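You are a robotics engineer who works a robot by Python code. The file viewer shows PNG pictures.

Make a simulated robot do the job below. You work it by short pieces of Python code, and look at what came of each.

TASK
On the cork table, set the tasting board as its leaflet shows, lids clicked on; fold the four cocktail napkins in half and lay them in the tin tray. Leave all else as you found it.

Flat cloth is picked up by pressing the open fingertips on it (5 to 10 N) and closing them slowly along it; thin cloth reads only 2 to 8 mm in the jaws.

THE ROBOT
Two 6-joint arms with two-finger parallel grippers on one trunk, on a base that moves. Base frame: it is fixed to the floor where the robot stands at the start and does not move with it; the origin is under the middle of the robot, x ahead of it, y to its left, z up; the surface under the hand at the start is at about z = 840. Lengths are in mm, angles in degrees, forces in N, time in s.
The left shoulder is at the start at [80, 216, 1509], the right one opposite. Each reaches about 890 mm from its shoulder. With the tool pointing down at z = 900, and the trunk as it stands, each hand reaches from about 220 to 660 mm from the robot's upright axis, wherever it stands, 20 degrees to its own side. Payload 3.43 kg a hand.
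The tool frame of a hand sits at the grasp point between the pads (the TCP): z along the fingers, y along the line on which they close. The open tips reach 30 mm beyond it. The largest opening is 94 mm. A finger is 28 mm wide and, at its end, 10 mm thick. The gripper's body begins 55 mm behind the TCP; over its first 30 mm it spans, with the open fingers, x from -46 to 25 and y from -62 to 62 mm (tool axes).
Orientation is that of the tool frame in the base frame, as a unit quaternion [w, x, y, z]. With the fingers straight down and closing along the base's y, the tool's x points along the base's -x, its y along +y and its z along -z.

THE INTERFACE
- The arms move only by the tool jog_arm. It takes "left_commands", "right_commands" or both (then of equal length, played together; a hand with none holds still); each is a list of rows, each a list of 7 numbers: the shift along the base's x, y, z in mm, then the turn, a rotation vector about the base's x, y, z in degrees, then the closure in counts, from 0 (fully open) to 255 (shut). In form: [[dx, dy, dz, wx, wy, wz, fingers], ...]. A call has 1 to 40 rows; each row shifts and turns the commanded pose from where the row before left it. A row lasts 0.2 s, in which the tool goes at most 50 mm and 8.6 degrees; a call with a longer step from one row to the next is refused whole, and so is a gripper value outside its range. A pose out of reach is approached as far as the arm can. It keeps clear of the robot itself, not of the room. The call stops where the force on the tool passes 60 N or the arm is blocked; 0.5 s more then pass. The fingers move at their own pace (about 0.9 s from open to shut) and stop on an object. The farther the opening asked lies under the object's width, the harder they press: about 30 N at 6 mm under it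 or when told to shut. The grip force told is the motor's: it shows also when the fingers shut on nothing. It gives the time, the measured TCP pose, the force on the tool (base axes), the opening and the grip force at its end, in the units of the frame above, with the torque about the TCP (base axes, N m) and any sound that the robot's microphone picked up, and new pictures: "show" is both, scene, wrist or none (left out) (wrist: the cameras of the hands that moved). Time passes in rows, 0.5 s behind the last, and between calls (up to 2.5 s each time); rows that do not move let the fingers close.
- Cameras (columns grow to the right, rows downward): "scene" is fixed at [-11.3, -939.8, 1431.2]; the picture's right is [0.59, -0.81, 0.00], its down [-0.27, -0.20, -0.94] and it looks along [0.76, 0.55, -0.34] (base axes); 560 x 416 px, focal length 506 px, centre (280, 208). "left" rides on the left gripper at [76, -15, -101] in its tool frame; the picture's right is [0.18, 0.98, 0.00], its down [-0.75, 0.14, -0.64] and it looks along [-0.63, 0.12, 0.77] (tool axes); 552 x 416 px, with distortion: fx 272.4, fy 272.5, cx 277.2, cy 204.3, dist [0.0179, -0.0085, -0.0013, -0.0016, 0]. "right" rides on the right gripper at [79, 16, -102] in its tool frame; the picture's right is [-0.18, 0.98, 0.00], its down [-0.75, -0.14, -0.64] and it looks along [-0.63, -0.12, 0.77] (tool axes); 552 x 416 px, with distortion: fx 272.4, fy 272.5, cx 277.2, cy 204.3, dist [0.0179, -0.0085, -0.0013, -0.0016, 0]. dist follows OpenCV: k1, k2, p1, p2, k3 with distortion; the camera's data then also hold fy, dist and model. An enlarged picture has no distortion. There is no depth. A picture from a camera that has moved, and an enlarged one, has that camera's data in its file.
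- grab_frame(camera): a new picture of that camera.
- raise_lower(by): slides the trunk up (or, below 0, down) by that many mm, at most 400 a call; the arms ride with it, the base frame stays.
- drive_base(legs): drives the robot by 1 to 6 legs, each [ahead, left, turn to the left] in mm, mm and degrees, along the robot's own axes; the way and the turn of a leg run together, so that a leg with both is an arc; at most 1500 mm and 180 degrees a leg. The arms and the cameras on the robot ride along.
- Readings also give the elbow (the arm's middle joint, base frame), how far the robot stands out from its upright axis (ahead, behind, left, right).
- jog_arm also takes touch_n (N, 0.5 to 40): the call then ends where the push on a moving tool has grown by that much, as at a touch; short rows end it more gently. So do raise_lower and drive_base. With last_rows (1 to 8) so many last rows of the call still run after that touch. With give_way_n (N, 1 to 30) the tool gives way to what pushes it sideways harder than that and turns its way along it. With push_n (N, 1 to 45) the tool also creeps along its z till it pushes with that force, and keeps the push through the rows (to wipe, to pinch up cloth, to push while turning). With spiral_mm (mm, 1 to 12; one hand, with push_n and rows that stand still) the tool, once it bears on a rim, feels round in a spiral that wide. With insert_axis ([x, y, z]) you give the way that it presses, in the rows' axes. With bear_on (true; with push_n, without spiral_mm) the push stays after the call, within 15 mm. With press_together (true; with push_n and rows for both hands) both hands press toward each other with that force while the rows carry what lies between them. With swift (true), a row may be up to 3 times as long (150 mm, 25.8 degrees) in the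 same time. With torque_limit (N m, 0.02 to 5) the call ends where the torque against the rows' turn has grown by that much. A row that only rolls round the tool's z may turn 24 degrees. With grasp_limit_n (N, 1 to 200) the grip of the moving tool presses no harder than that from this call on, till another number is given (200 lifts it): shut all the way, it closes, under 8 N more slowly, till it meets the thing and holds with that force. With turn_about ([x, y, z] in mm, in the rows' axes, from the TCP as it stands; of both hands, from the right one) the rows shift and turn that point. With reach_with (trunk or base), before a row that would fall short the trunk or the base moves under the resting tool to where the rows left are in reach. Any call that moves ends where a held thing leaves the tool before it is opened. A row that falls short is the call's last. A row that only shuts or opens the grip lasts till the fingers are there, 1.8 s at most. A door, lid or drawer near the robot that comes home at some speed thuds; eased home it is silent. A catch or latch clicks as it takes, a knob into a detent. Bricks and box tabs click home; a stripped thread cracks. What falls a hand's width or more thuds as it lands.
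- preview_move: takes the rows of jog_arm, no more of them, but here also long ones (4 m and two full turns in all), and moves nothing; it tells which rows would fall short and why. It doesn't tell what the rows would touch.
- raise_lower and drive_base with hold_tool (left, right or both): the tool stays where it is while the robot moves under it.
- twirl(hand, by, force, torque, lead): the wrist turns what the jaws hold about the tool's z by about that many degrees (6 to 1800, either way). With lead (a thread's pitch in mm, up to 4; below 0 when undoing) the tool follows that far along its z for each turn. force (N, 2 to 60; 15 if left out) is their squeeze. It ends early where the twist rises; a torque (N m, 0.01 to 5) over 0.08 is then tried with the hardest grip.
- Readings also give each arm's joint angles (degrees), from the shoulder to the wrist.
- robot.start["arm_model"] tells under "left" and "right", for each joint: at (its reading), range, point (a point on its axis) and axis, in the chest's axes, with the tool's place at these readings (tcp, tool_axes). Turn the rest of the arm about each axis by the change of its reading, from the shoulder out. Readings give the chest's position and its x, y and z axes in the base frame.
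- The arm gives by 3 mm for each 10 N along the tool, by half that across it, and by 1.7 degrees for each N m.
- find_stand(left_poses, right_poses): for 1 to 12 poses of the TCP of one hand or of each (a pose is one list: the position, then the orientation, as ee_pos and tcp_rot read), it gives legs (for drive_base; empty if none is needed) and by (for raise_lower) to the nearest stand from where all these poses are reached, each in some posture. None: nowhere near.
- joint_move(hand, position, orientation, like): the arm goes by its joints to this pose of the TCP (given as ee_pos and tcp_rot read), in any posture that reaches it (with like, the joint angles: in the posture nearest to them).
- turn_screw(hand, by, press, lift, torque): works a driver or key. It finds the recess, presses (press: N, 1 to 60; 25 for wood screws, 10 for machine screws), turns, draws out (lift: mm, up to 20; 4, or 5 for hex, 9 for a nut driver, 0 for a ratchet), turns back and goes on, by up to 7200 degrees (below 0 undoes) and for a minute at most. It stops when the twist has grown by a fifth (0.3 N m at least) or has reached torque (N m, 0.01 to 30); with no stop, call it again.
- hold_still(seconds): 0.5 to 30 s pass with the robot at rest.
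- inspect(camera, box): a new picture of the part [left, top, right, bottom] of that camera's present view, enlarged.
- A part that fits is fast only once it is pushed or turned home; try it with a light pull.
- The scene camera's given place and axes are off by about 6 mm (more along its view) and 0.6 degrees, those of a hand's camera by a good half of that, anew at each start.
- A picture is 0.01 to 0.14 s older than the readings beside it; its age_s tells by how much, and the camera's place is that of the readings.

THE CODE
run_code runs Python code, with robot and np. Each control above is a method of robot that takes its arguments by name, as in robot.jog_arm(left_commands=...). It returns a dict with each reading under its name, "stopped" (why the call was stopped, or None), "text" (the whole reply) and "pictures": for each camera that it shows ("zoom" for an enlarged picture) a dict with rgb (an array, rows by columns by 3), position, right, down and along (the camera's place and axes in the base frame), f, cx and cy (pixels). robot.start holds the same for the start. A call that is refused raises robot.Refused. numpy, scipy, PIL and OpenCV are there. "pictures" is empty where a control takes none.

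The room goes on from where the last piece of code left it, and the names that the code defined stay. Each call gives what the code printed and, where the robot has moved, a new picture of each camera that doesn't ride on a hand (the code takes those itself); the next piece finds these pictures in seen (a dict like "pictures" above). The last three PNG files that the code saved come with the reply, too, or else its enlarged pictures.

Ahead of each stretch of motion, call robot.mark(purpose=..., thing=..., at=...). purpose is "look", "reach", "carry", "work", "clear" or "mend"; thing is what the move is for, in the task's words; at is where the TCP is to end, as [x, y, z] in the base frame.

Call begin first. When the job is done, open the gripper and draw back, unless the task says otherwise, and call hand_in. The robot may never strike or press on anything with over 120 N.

Request:
begin()

```text
The code runs in /workdir/runs/start0.
time_s: 0.0
left_ee_pos: [568.7, -49.1, 1131.7]
left_tcp_rot: [0.0, -0.001, 1.0, 0.0]
left_force: [0.0, 0.0, 0.0]
left_torque: [0.0, 0.0, 0.0]
left_gripper_width: 93.8
left_finger_force: 0.0
left_joint angles: [-28.5, 37.5, 0.0, 76.2, 0.0, -113.7, 28.5]
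left_elbow: [300.0, 97.0, 1243.0]
right_ee_pos: [317.1, -385.9, 1004.0]
right_tcp_rot: [0.0, 0.0, 1.0, -0.001]
right_force: [0.0, 0.0, 0.0]
right_torque: [0.0, 0.0, 0.0]
right_gripper_width: 93.8
right_finger_force: 0.1
right_joint angles: [35.7, -9.2, 0.0, 117.5, -0.1, -108.2, -35.6]
right_elbow: [62.0, -203.0, 1145.0]
trunk travel left (down, up): [-840.0, 0.0]
robot x, y, heading: [-1.4, 3.2, 0.4]
stands out: [620.0, 330.0, 310.0, 450.0]
chest position: [0.3, -0.1, 1508.4]
chest axes: [[1.0, 0.0, -0.0002], [0.0, 1.0, 0.0001], [0.0002, -0.0001, 1.0]]
at 0 s; pictures: scene
```

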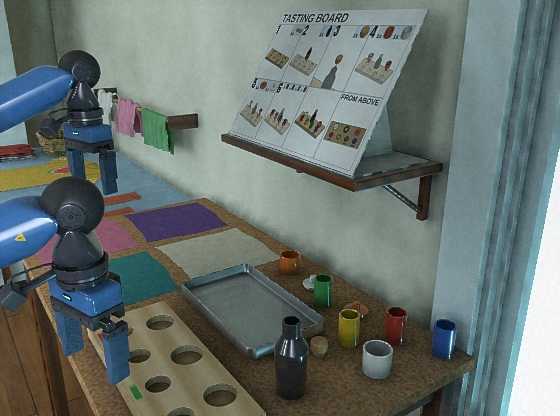

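```python
import numpy as np, json
from PIL import Image
print({k:(v if k not in('pictures','arm_model') else '...') for k,v in robot.start.items()})
print(robot.start['arm_model'])
def save(p,name,scale=1):
    im=Image.fromarray(np.asarray(p['rgb']).astype('uint8'))
    if scale!=1: im=im.resize((int(im.width*scale),int(im.height*scale)),Image.LANCZOS)
    im.save(name)
r=robot.inspect(camera='scene',box=[215,0,435,185]); print(r['text']); print({k:(v if k!='rgb' else v.shape) for k,v in r['pictures']['zoom'].items()})
save(r['pictures']['zoom'],'leaf.png')
l=robot.grab_frame(camera='left'); save(l['pictures']['left'],'l.png',2)
rr=robot.grab_frame(camera='right'); save(rr['pictures']['right'],'r.png',2)
print({k:(v if k!='rgb' else v.shape) for k,v in l['pictures']['left'].items()})
```

```text
{'stopped': None, 'text': 'time_s: 0.0\nleft_ee_pos: [568.7, -49.1, 1131.7]\nleft_tcp_rot: [0.0, -0.001, 1.0, 0.0]\nleft_force: [0.0, 0.0, 0.0]\nleft_torque: [0.0, 0.0, 0.0]\nleft_gripper_width: 93.8\nleft_finger_force: 0.0\nleft_joint angles: [-28.5, 37.5, 0.0, 76.2, 0.0, -113.7, 28.5]\nleft_elbow: [300.0, 97.0, 1243.0]\nright_ee_pos: [317.1, -385.9, 1004.0]\nright_tcp_rot: [0.0, 0.0, 1.0, -0.001]\nright_force: [0.0, 0.0, 0.0]\nright_torque: [0.0, 0.0, 0.0]\nright_gripper_width: 93.8\nright_finger_force: 0.1\nright_joint angles: [35.7, -9.2, 0.0, 117.5, -0.1, -108.2, -35.6]\nright_elbow: [62.0, -203.0, 1145.0]\ntrunk travel left (down, up): [-840.0, 0.0]\nrobot x, y, heading: [-1.4, 3.2, 0.4]\nstands out: [620.0, 330.0, 310.0, 450.0]\nchest position: [0.3, -0.1, 1508.4]\nchest axes: [[1.0, 0.0, -0.0002], [0.0, 1.0, 0.0001], [0.0002, -0.0001, 1.0]]', 'time_s': 0.0, 'left_ee_pos': [568.7, -49.1, 1131.7], 'left_tcp_rot': [0.0, -0.001, 1.0, 0.0], 'left_force': [0.0, 0.0, 0.0], 'left_torque':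 [0.0, 0.0, 0.0], 'left_gripper_width': 93.8, 'left_finger_force': 0.0, 'left_joint angles': [-28.5, 37.5, 0.0, 76.2, 0.0, -113.7, 28.5], 'left_elbow': [300.0, 97.0, 1243.0], 'right_ee_pos': [317.1, -385.9, 1004.0], 'right_tcp_rot': [0.0, 0.0, 1.0, -0.001], 'right_force': [0.0, 0.0, 0.0], 'right_torque': [0.0, 0.0, 0.0], 'right_gripper_width': 93.8, 'right_finger_force': 0.1, 'right_joint angles': [35.7, -9.2, 0.0, 117.5, -0.1, -108.2, -35.6], 'right_elbow': [62.0, -203.0, 1145.0], 'trunk travel left (down, up)': [-840.0, 0.0], 'robot x, y, heading': [-1.4, 3.2, 0.4], 'stands out': [620.0, 330.0, 310.0, 450.0], 'chest position': [0.3, -0.1, 1508.4], 'chest axes': [[1.0, 0.0, -0.0002], [0.0, 1.0, 0.0001], [0.0002, -0.0001, 1.0]], 'pictures': '...', 'arm_model': '...'}
{'left': {'at': [-28.45, 37.47, 0.0, 76.19, -0.04, -113.67, 28.5], 'range': [[-107.0, 107.0], [-66.0, 124.0], [0.0, 0.0], [2.0, 147.0], [-164.0, 164.0], [-115.0, 115.0], [-172.0, 172.0]], 'point': [[79.7, 215.8, 102.1], [79.7, 215.8, 0.2], [137.9, 184.2, -86.1], [299.4, 96.7, -264.9], [394.3, 45.3, -258.0], [568.2, -49.0, -171.2], [568.2, -48.9, -241.2]], 'axis': [[-0.0002, 0.0001, 1.0], [-0.4765, -0.8792, 0.0], [0.0, 0.0, 0.0], [-0.4765, -0.8792, 0.0], [-0.8052, 0.4364, -0.4016], [-0.4762, -0.8793, -0.0006], [-0.0004, -0.0005, 1.0]], 'slides': [False, False, False, False, False, False, False], 'tcp': [568.3, -48.9, -376.2], 'tool_axes': [[-1.0, -0.0011, -0.0004], [-0.0011, 1.0, 0.0005], [0.0004, 0.0005, -1.0]]}, 'right': {'at': [35.66, -9.23, 0.0, 117.49, -0.06, -108.23, -35.65], 'range': [[-107.0, 107.0], [-66.0, 124.0], [0.0, 0.0], [2.0, 147.0], [-164.0, 164.0], [-115.0, 115.0], [-172.0, 172.0]], 'point': [[79.7, -215.5, 102.1], [79.7, -215.5, 0.2], [65.5, -205.3, -107.1], [62.2, -202.9, -363.4], [150.0,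 -265.9, -366.7], [316.7, -385.5, -299.0], [316.7, -385.6, -369.0]], 'axis': [[0.0002, -0.0001, -1.0], [-0.5829, -0.8125, 0.0], [0.0, 0.0, 0.0], [-0.5829, -0.8125, 0.0], [0.7715, -0.5535, 0.3136], [-0.5832, -0.8123, 0.001], [0.0001, -0.0012, -1.0]], 'slides': [False, False, False, False, False, False, False], 'tcp': [316.7, -385.7, -504.0], 'tool_axes': [[-1.0, 0.0005, -0.0001], [0.0005, 1.0, -0.0012], [0.0001, -0.0012, -1.0]]}}
2.25 times; it has an f, cx and cy of its own
{'position': array([ -11.3, -939.8, 1431.2]), 'right': array([ 0.5888, -0.8083,  0.    ]), 'down': array([-0.2715, -0.1978, -0.9419]), 'along': array([ 0.7613,  0.5546, -0.3359]), 'f': 1138.5, 'cx': 178.8, 'cy': 467.7, 'age_s': 0.111, 'rgb': (416, 560, 3)}
{'position': array([ 492.8,  -63.6, 1233.1]), 'right': array([-1.843e-01,  9.828e-01, -1.000e-04]), 'down': array([0.7536, 0.1414, 0.6419]), 'along': array([ 0.6309,  0.1182, -0.7668]), 'f': 272.4, 'cx': 277.2, 'cy': 204.3, 'fy': 272.5, 'dist': array([ 0.0179, -0.0085, -0.0013, -0.0016,  0.    ]), 'model': 'radial', 'age_s': 0.046, 'rgb': (416, 552, 3)}
at 0 s; pictures: leaf.png, l.png, r.png
```

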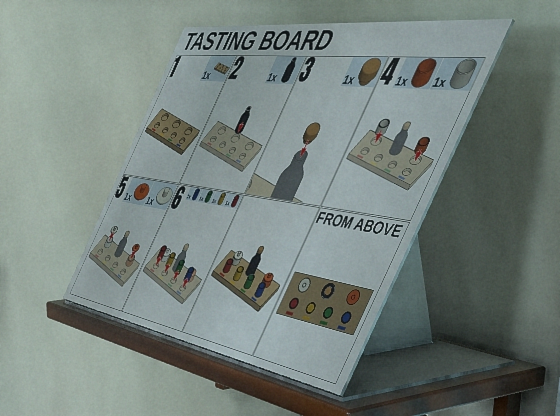

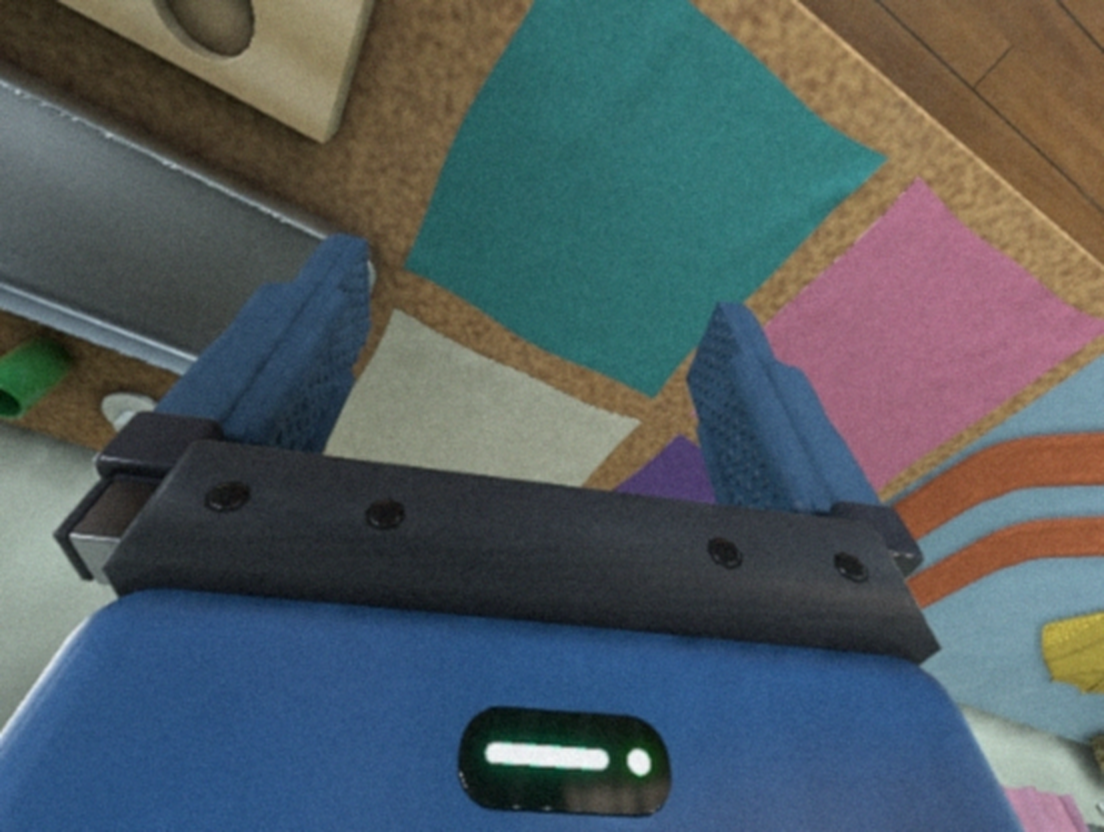

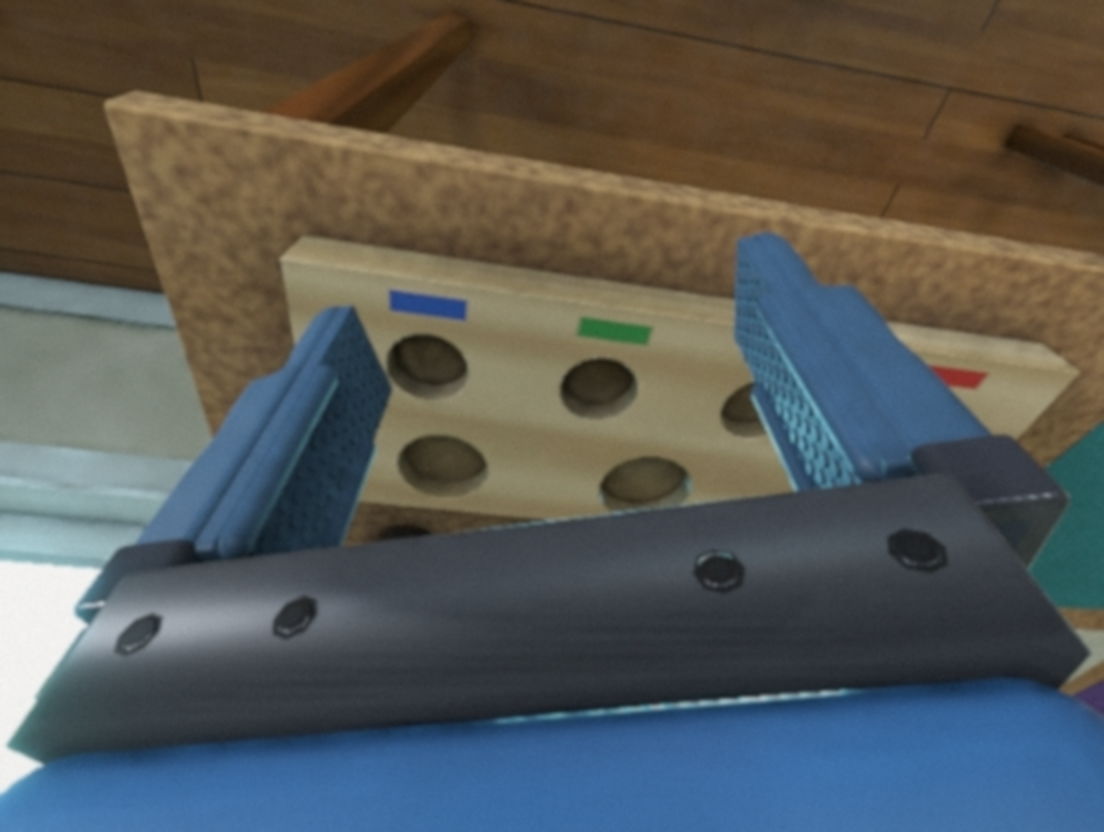

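```python
def zoom(cam,box,name,scale=2):
    r=robot.inspect(camera=cam,box=box); p=r['pictures']['zoom']; save(p,name,scale); return p
a=zoom('scene',[252,18,345,92],'a.png')
b=zoom('scene',[325,18,425,95],'b.png')
c=zoom('scene',[228,70,322,150],'c.png')
```

```text
at 0 s; pictures: a.png, b.png, c.png
```

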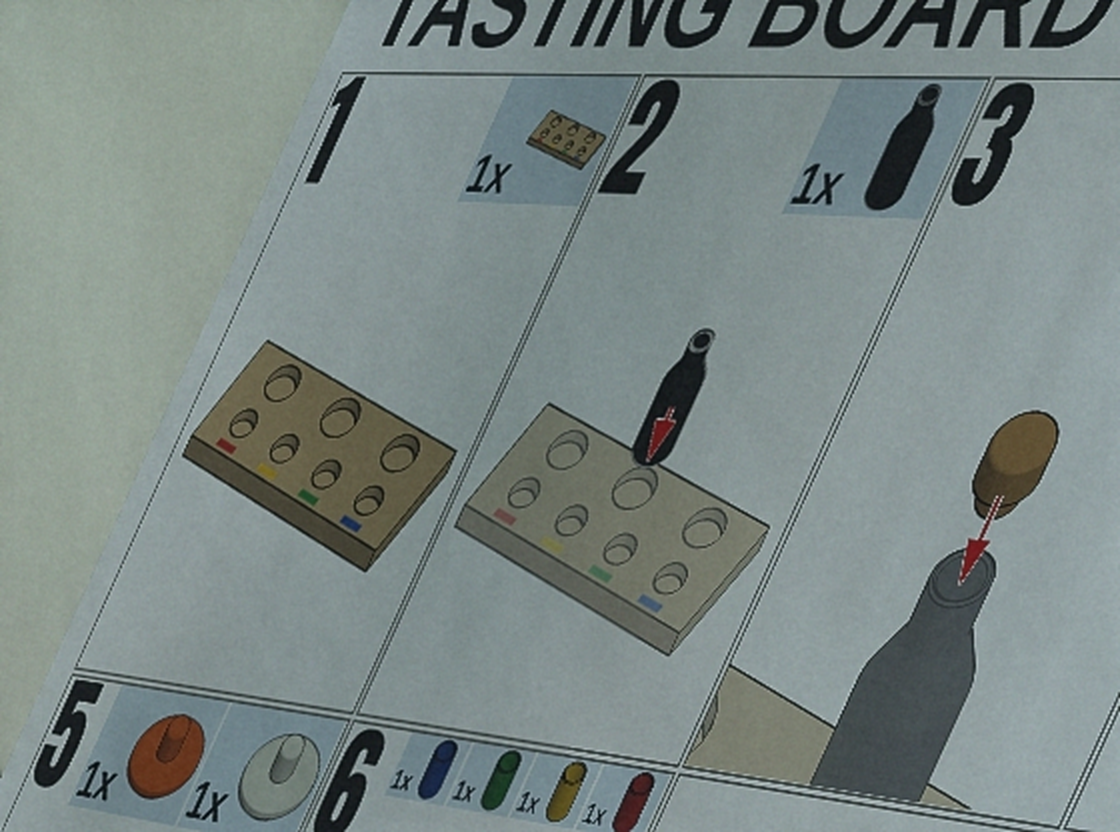

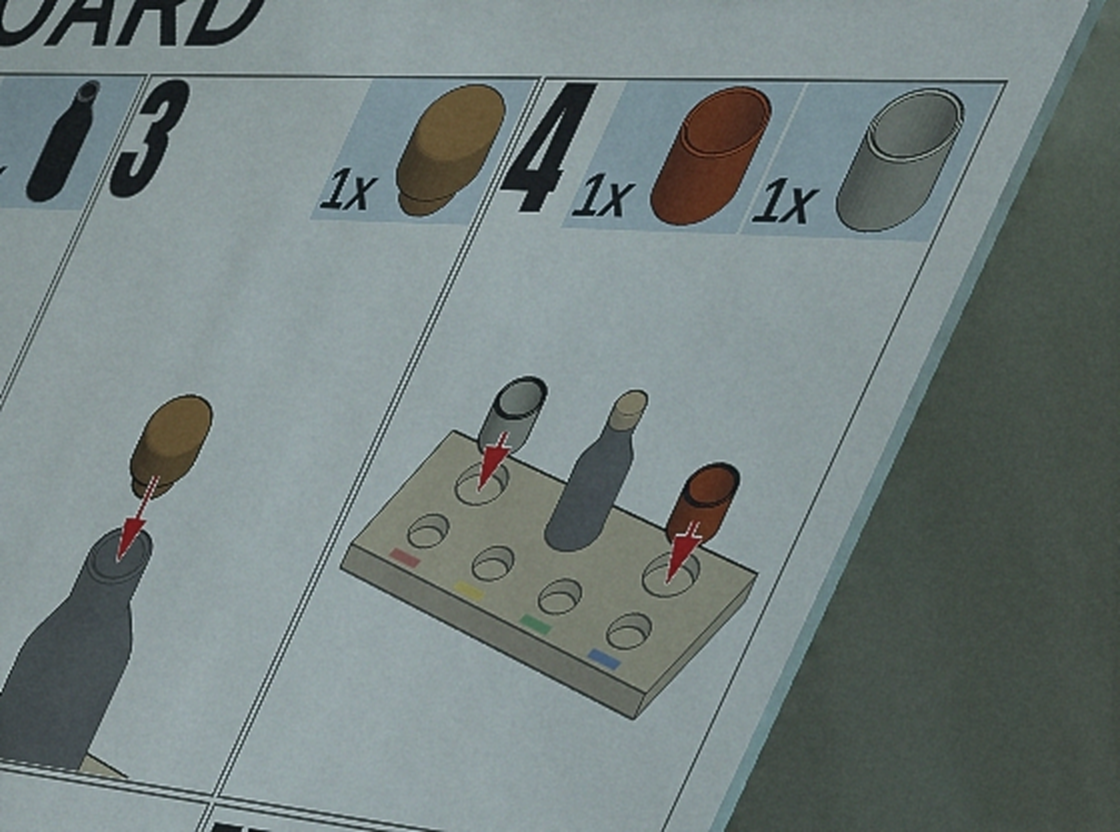

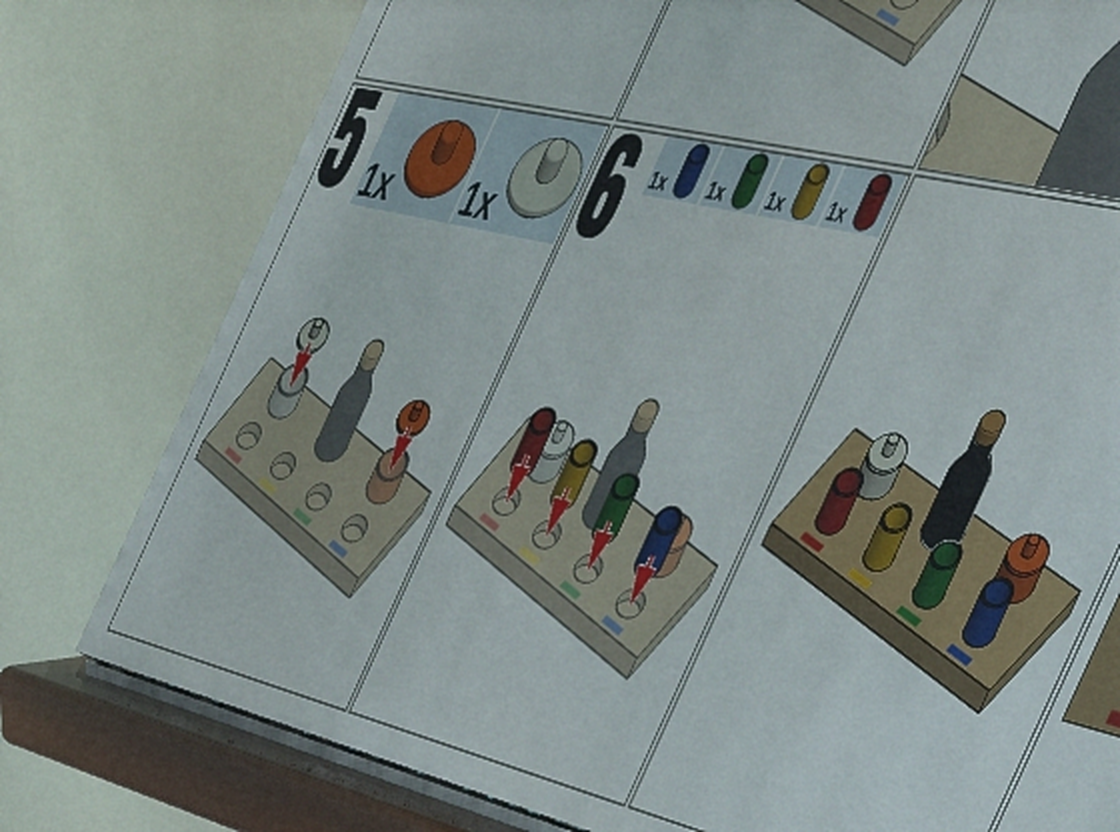

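```python
a=zoom('scene',[290,88,395,170],'a.png')
b=zoom('scene',[260,240,470,400],'b.png')
c=zoom('scene',[60,270,280,416],'c.png')
```

```text
at 0 s; pictures: a.png, b.png, c.png
```

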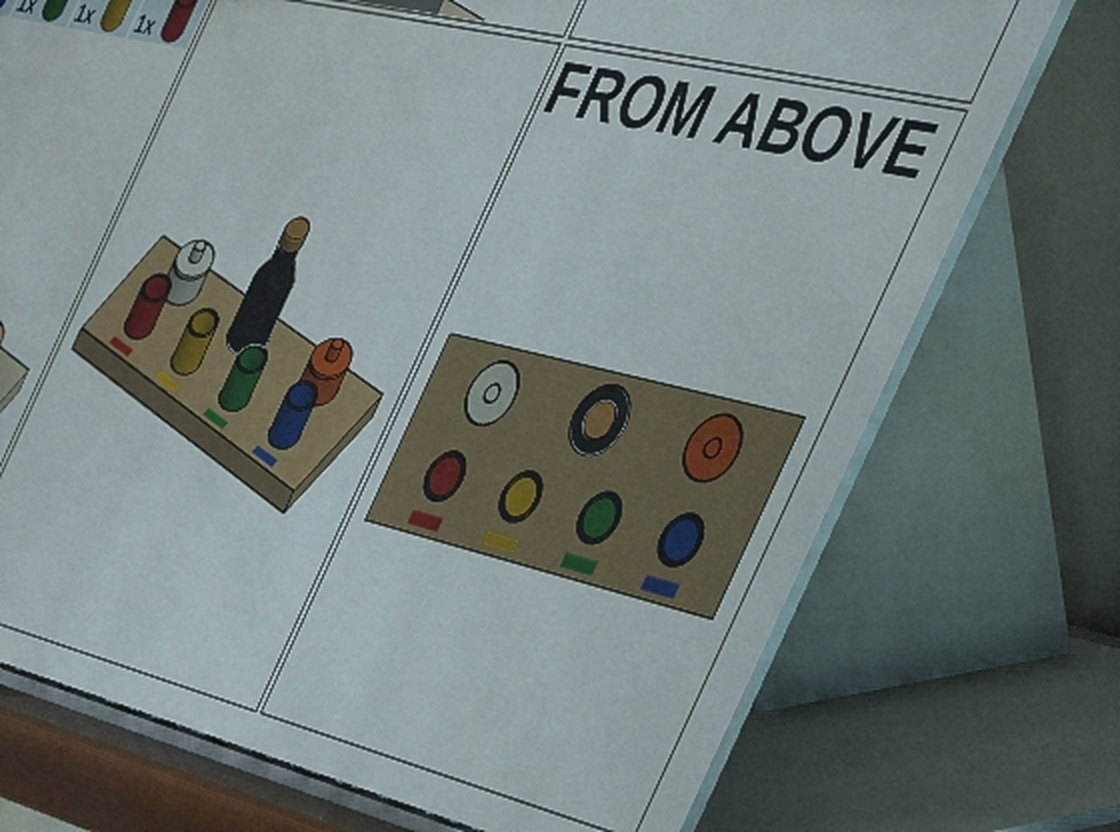

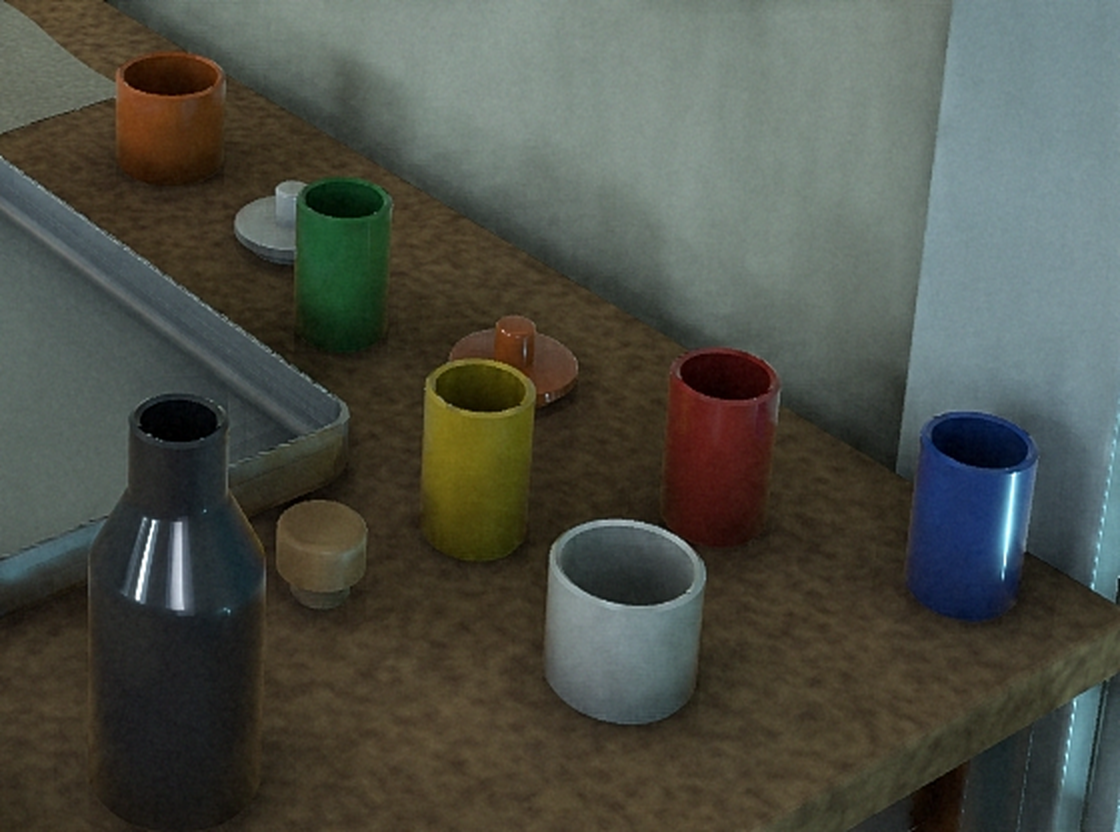

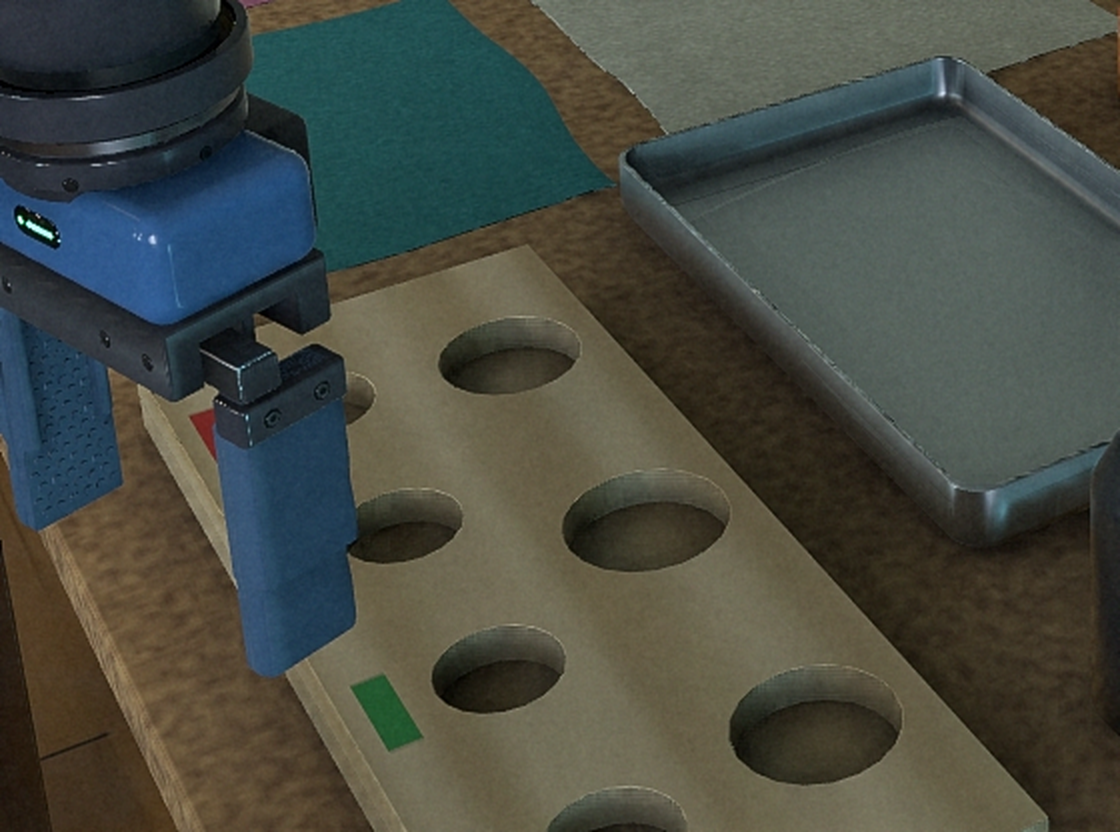

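```python
import cv2
from scipy.spatial.transform import Rotation as Rot
np.set_printoptions(precision=1,suppress=True,linewidth=160)
def ray(p,u,v):
    fx=p['f']; fy=p.get('fy',fx)
    if 'dist' in p and p['dist'] is not None:
        K=np.array([[fx,0,p['cx']],[0,fy,p['cy']],[0,0,1.]])
        x,y=cv2.undistortPoints(np.array([[[u,v]]],float),K,np.asarray(p['dist'],float))[0,0]
    else: x,y=(u-p['cx'])/fx,(v-p['cy'])/fy
    d=np.asarray(p['along'])+x*np.asarray(p['right'])+y*np.asarray(p['down'])
    return np.asarray(p['position'],float),d/np.linalg.norm(d)
def onz(p,u,v,z):
    o,d=ray(p,u,v); return o+d*(z-o[2])/d[2]
def proj(p,X):
    X=np.atleast_2d(np.asarray(X,float))-np.asarray(p['position'])
    z=X@np.asarray(p['along']); x=X@np.asarray(p['right'])/z; y=X@np.asarray(p['down'])/z
    if 'dist' in p and p['dist'] is not None:
        k1,k2,p1,p2,k3=p['dist']; r2=x*x+y*y; k=1+k1*r2+k2*r2*r2+k3*r2**3
        x,y=x*k+2*p1*x*y+p2*(r2+2*x*x), y*k+p1*(r2+2*y*y)+2*p2*x*y
    return np.stack([p['cx']+p['f']*x,p['cy']+p.get('fy',p['f'])*y],1)
def tri(rays):
    A=np.zeros((3,3));b=np.zeros(3)
    for o,d in rays:
        M=np.eye(3)-np.outer(d,d);A+=M;b+=M@o
    X=np.linalg.solve(A,b); return X,[float(np.linalg.norm(np.cross(X-o,d))) for o,d in rays]
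def S(p,u,v,s=2): return ((u+.5)/s-.5,(v+.5)/s-.5)
def oz(p,u,v,z,s=2): return onz(p,*S(p,u,v,s),z)
L0=l['pictures']['left'];R0=rr['pictures']['right']
Zparts,Zboard=b,c
for n,(u,v) in dict(orange=(170,160),green=(340,330),yellow=(475,530),red=(715,518),blue=(965,590),white=(620,680),bottle=(175,780),cork=(322,595),wlid=(290,245),olid=(513,385),tabcorner=(1120,600)).items():
    print(n,oz(b,u,v,840))
for n,(u,v) in dict(h_white=(510,354),h_bottle=(646,520),h_orange=(816,724),h_green=(499,669),h_yel=(400,525),cornerBL=(527,245),cornerBR=(1047,822)).items():
    print(n,oz(c,u,v,860))
print('tri green',tri([ray(c,*S(c,499,669)),ray(R0,*S(R0,598,388))]))
print('tri orange',tri([ray(c,*S(c,816,724)),ray(R0,*S(R0,443,465))]))
print('tri bottle',tri([ray(c,*S(c,646,520)),ray(R0,*S(R0,645,484))]))
print('tri corner',tri([ray(c,*S(c,527,245)),ray(L0,*S(L0,326,140))]))
print('teal corner',tri([ray(c,*S(c,613,186)),ray(L0,*S(L0,405,266))]))
for n,(u,v) in dict(teal1=(405,266),teal2=(654,398),teal3=(888,157),pink1=(920,178),pink2=(1104,320),cream1=(394,309),cream2=(641,422),purple=(682,434)).items(): print(n,oz(L0,u,v,840))
for n,(u,v) in dict(tabc=(106,100),tabe=(1100,275)).items(): print(n,oz(R0,u,v,840))
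d=zoom('scene',[60,180,300,330],'a.png')
e=zoom('scene',[170,250,340,375],'b.png')
f=zoom('scene',[0,100,240,280],'c.png')
```

```text
orange [ 954.5 -267.8  840. ]
green [ 863.7 -422.3  840. ]
yellow [ 766.3 -542.7  840. ]
red [ 828.  -613.9  840. ]
blue [ 839.6 -707.8  840. ]
white [ 716.7 -627.7  840. ]
bottle [ 581.7 -531.1  840. ]
cork [ 696.8 -516.9  840. ]
wlid [ 915.8 -363.1  840. ]
olid [ 868.  -504.9  840. ]
tabcorner [ 867.2 -756.   840. ]
h_white [ 573.1 -208.6  860. ]
h_bottle [ 527.6 -333.5  860. ]
h_orange [ 483.3 -457.3  860. ]
h_green [ 440.9 -353.4  860. ]
h_yel [ 472.9 -263.5  860. ]
cornerBL [ 636.2 -147.9  860. ]
cornerBR [ 492.4 -544.8  860. ]
tri green (array([ 416.4, -380.8,  884.2]), [4.21998629603566, 4.219986296035667])
tri orange (array([ 458.6, -478.5,  882. ]), [4.309150905691982, 4.309150905692159])
tri bottle (array([ 499.3, -361.8,  881.8]), [5.686464238695671, 5.686464238695655])
tri corner (array([ 605.3, -181.5,  883.9]), [3.0411058213271556, 3.0411058213268842])
teal corner (array([ 690.1, -140.3,  860. ]), [3.7025640626693694, 3.7025640626691865])
teal1 [ 696.6 -142.6  840. ]
teal2 [786.2  84.7 840. ]
teal3 [556.9 177.6 840. ]
pink1 [565.3 207.1 840. ]
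pink2 [639.5 424.7 840. ]
cream1 [ 736.1 -151.1  840. ]
cream2 [816.9  81.2 840. ]
purple [824.6 125.1 840. ]
tabc [ 253.4 -568.6  840. ]
tabe [ 419.9 -114.1  840. ]
at 0 s; pictures: a.png, b.png, c.png
```

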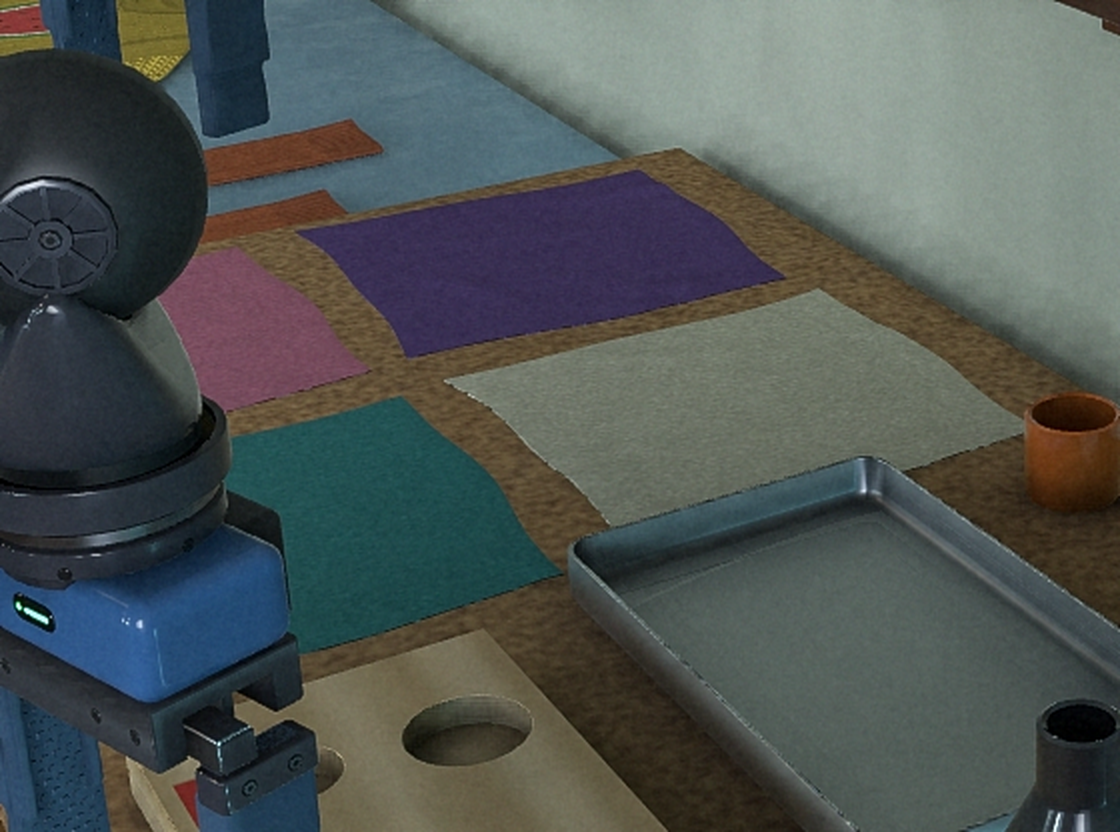

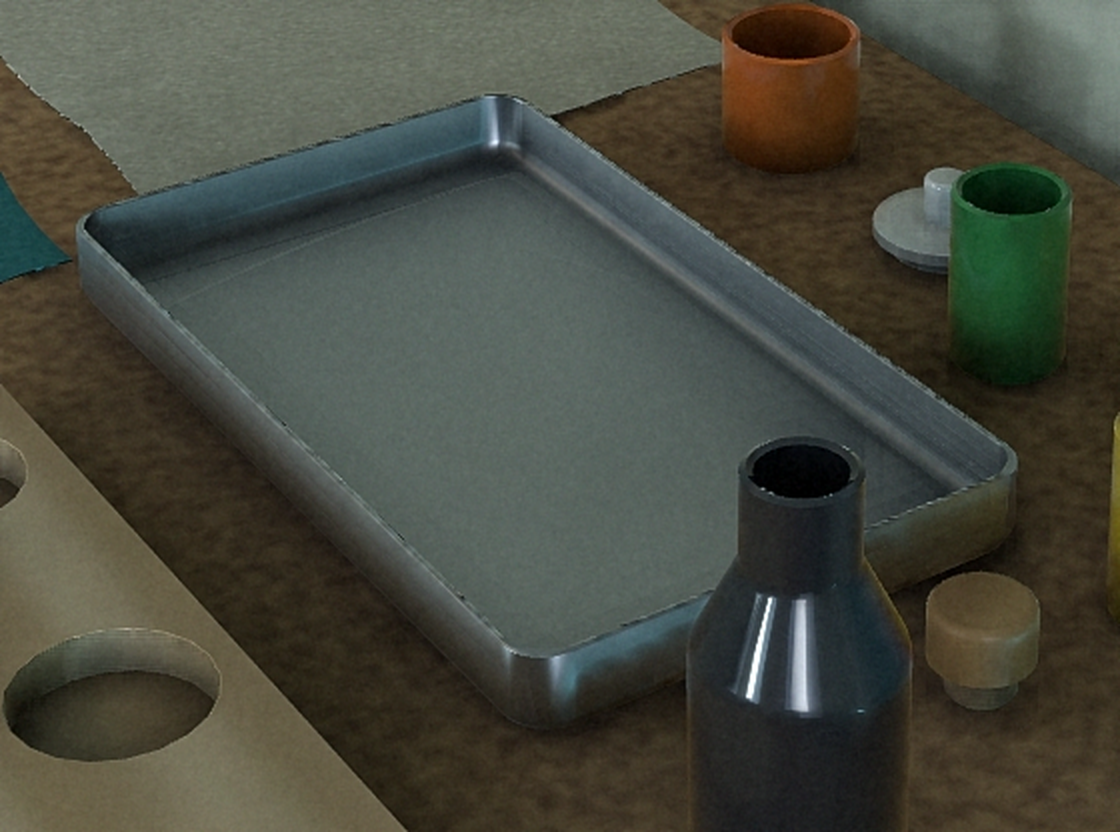

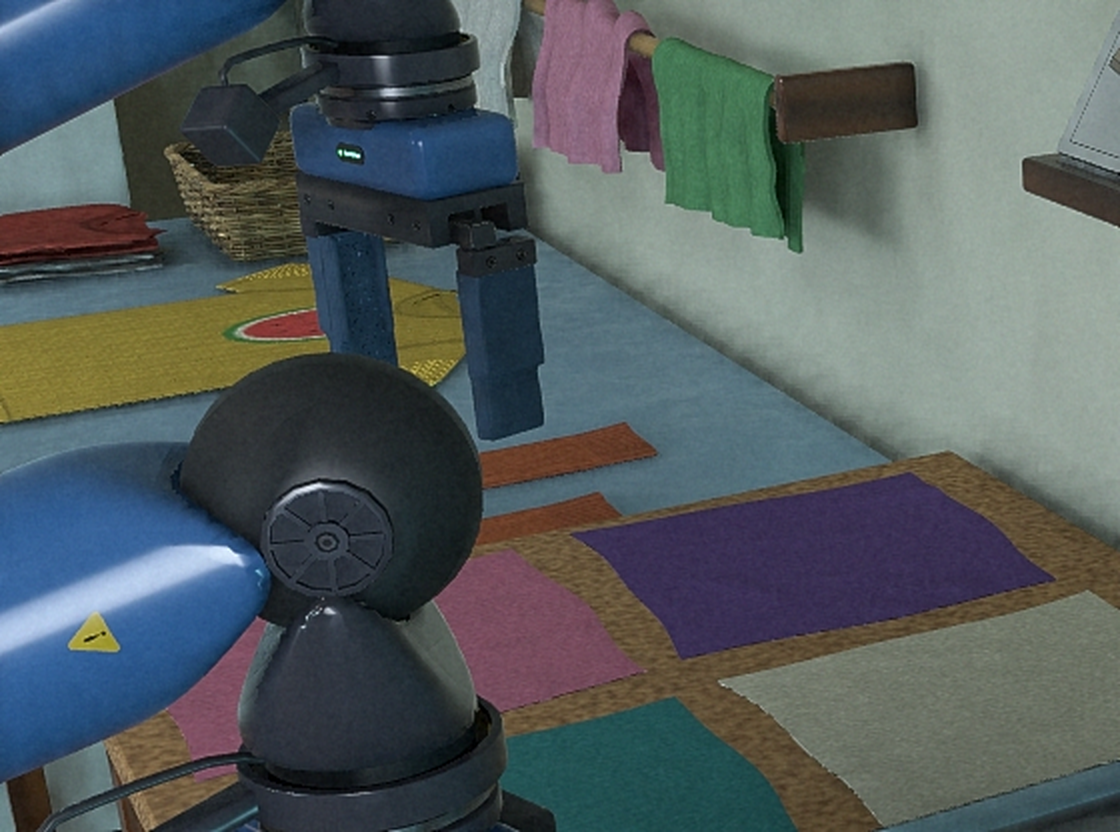

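```python
def Rtool(yaw,tilt=0):
    # yaw: heading of the hand (deg); tilt: fingers lean ahead along heading
    return Rot.from_euler('z',yaw,degrees=True)*Rot.from_euler('y',-tilt,degrees=True)*Rot.from_quat([0,1,0,0])
def wq(R):
    q=R.as_quat(); return [float(q[3]),float(q[0]),float(q[1]),float(q[2])]
def Rq(q): return Rot.from_quat([q[1],q[2],q[3],q[0]])
def P7(p,yaw,tilt=0): return [float(x) for x in p]+wq(Rtool(yaw,tilt))
print(Rtool(0,30).as_matrix().round(2).tolist())
for nm,ps in dict(bottle=[P7([575,-535,960],-20),P7([510,-350,1000],-20)],blue=[P7([830,-705,900],-20)],orange=[P7([945,-275,890],-20)],blue_t=[P7([830,-705,900],-20,25)],
   allp=[P7([830,-705,900],-20),P7([820,-614,900],-20),P7([400,-450,920],-20)]).items():
    try:
        r=robot.find_stand(right_poses=ps); print(nm,r['text'])
    except Exception as ex: print(nm,ex)
try:
    r=robot.find_stand(left_poses=[P7([945,-275,890],-20)],right_poses=[P7([830,-705,900],-20)]); print(r['text'])
except Exception as ex: print(ex)
g=zoom('scene',[205,110,465,240],'a.png')
h=zoom('scene',[50,280,150,400],'b.png')
i_=zoom('scene',[50,110,150,205],'c.png')
SC=robot.start['pictures']['scene']
```

```text
[[-0.87, 0.0, 0.5], [0.0, 1.0, 0.0], [-0.5, 0.0, -0.87]]
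bottle legs: [[150.0, -75.0, 0.0]]
by: 0.0
blue legs: [[225.0, -150.0, 0.0]]
by: -300.0
orange legs: [[300.0, 75.0, 0.0], [0.0, 0.0, 30.0]]
by: -200.0
blue_t legs: [[225.0, -150.0, 0.0]]
by: -400.0
allp legs: [[300.0, -900.0, 0.0], [0.0, 0.0, 90.0]]
by: 0.0
legs: None
by: None
at 0 s; pictures: scene, a.png, b.png, c.png
```

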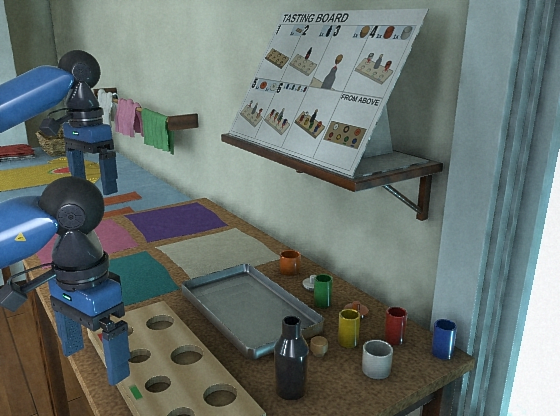

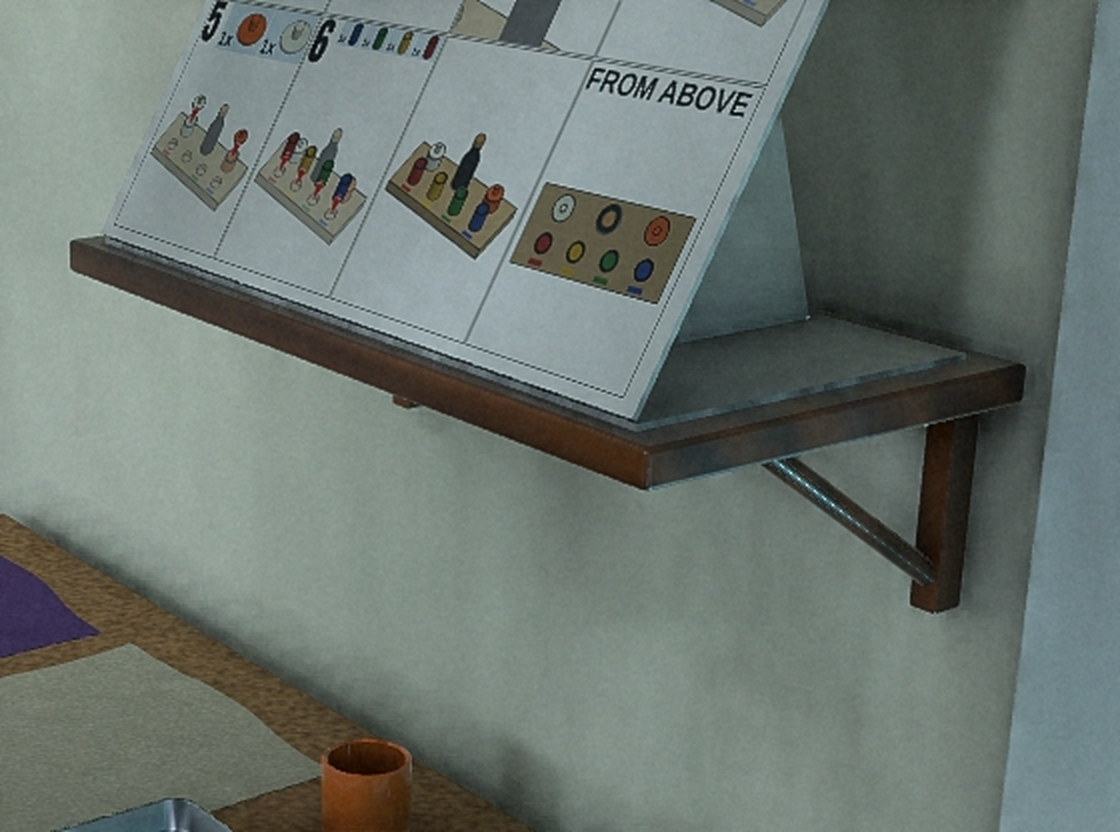

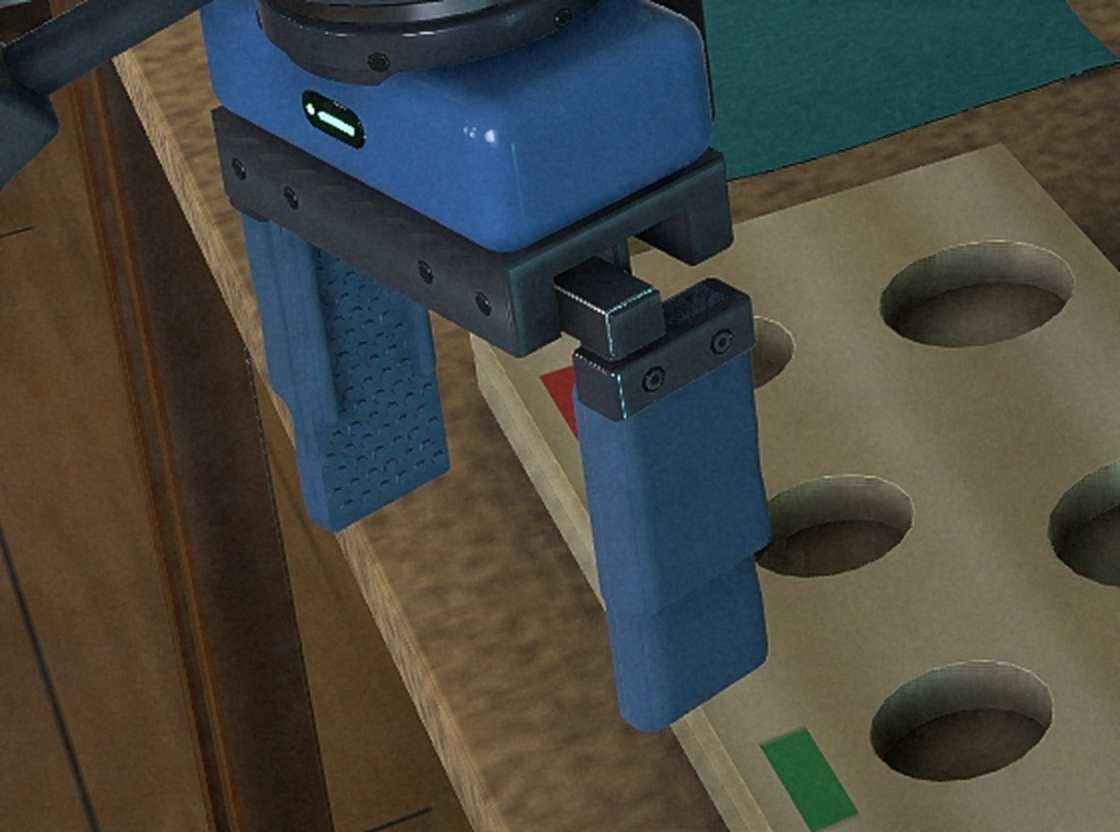

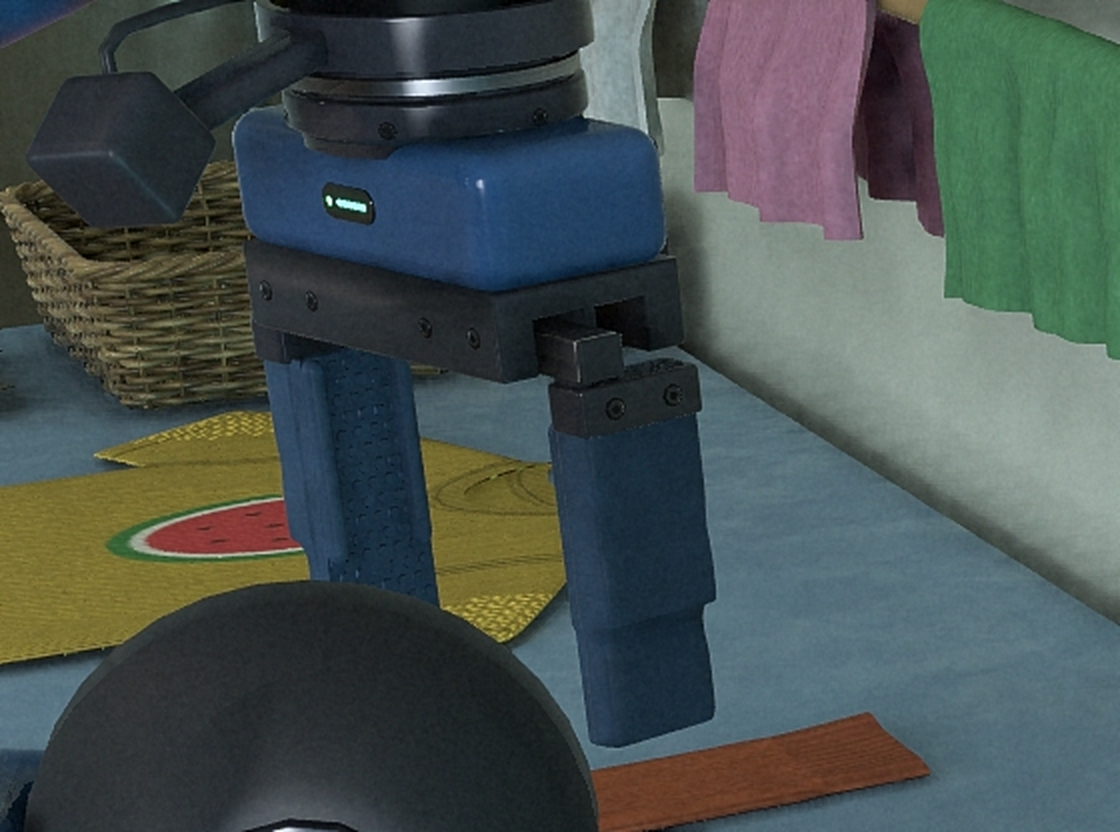

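```python
def U(p,X,s=2): return (proj(p,X)+.5)*s-.5
pts=[(h,(303,-443,974),(648,733)),(h,(331,-443,974),(767,662)),(h,(303,-339,974),(335,533)),(h,(331,-339,974),(450,470)),(i_,(554.7,-106,1101.7),(615,748)),(i_,(582.7,-106,1101.7),(716,718))]
for p,X,uv in pts:
    e_=U(p,X)[0]-uv; dist=np.linalg.norm(np.array(X)-p['position'])
    print(U(p,X)[0],uv,'mm',e_/2/p['f']*dist)
# fingers in hand cams
for cam,p,tcp in (('l',L0,[568.7,-49.1,1131.7]),('r',R0,[317.1,-385.9,1004.0])):
    for dy in(-47,47):
        for dx in(-14,14): print(cam,dx,dy,U(p,np.array(tcp)+[dx,dy,-30])[0])
a=zoom('left',[130,100,230,180],'a.png'); b2=zoom('left',[320,130,420,210],'b.png')
print(U(a,[[554.7,-96.1,1101.7],[582.7,-96.1,1101.7]]),U(b2,[[554.7,-2.1,1101.7],[582.7,-2.1,1101.7]]))
```

```text
[671.4 798.8] (648, 733) mm [ 5. 14.]
[790.5 720. ] (767, 662) mm [ 5.1 12.5]
[355.3 596.2] (335, 533) mm [ 4.7 14.7]
[474.2 529.3] (450, 470) mm [ 5.7 14. ]
[632.2 822.3] (615, 748) mm [ 4.1 17.8]
[734.8 790.2] (716, 718) mm [ 4.6 17.5]
l -14 -47 [380.2 238.6]
l 14 -47 [382.2 333.6]
l -14 47 [736.8 301.3]
l 14 47 [700.  382.9]
r -14 -47 [373.7 308.6]
r 14 -47 [410.2 388.9]
r -14 47 [726.8 248.2]
r 14 47 [725.1 341.1]
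[[654.  199.9]
 [662.7 693.1]] [[533.1 213.2]
 [342.4 637.5]]
at 0 s; pictures: a.png, b.png
```

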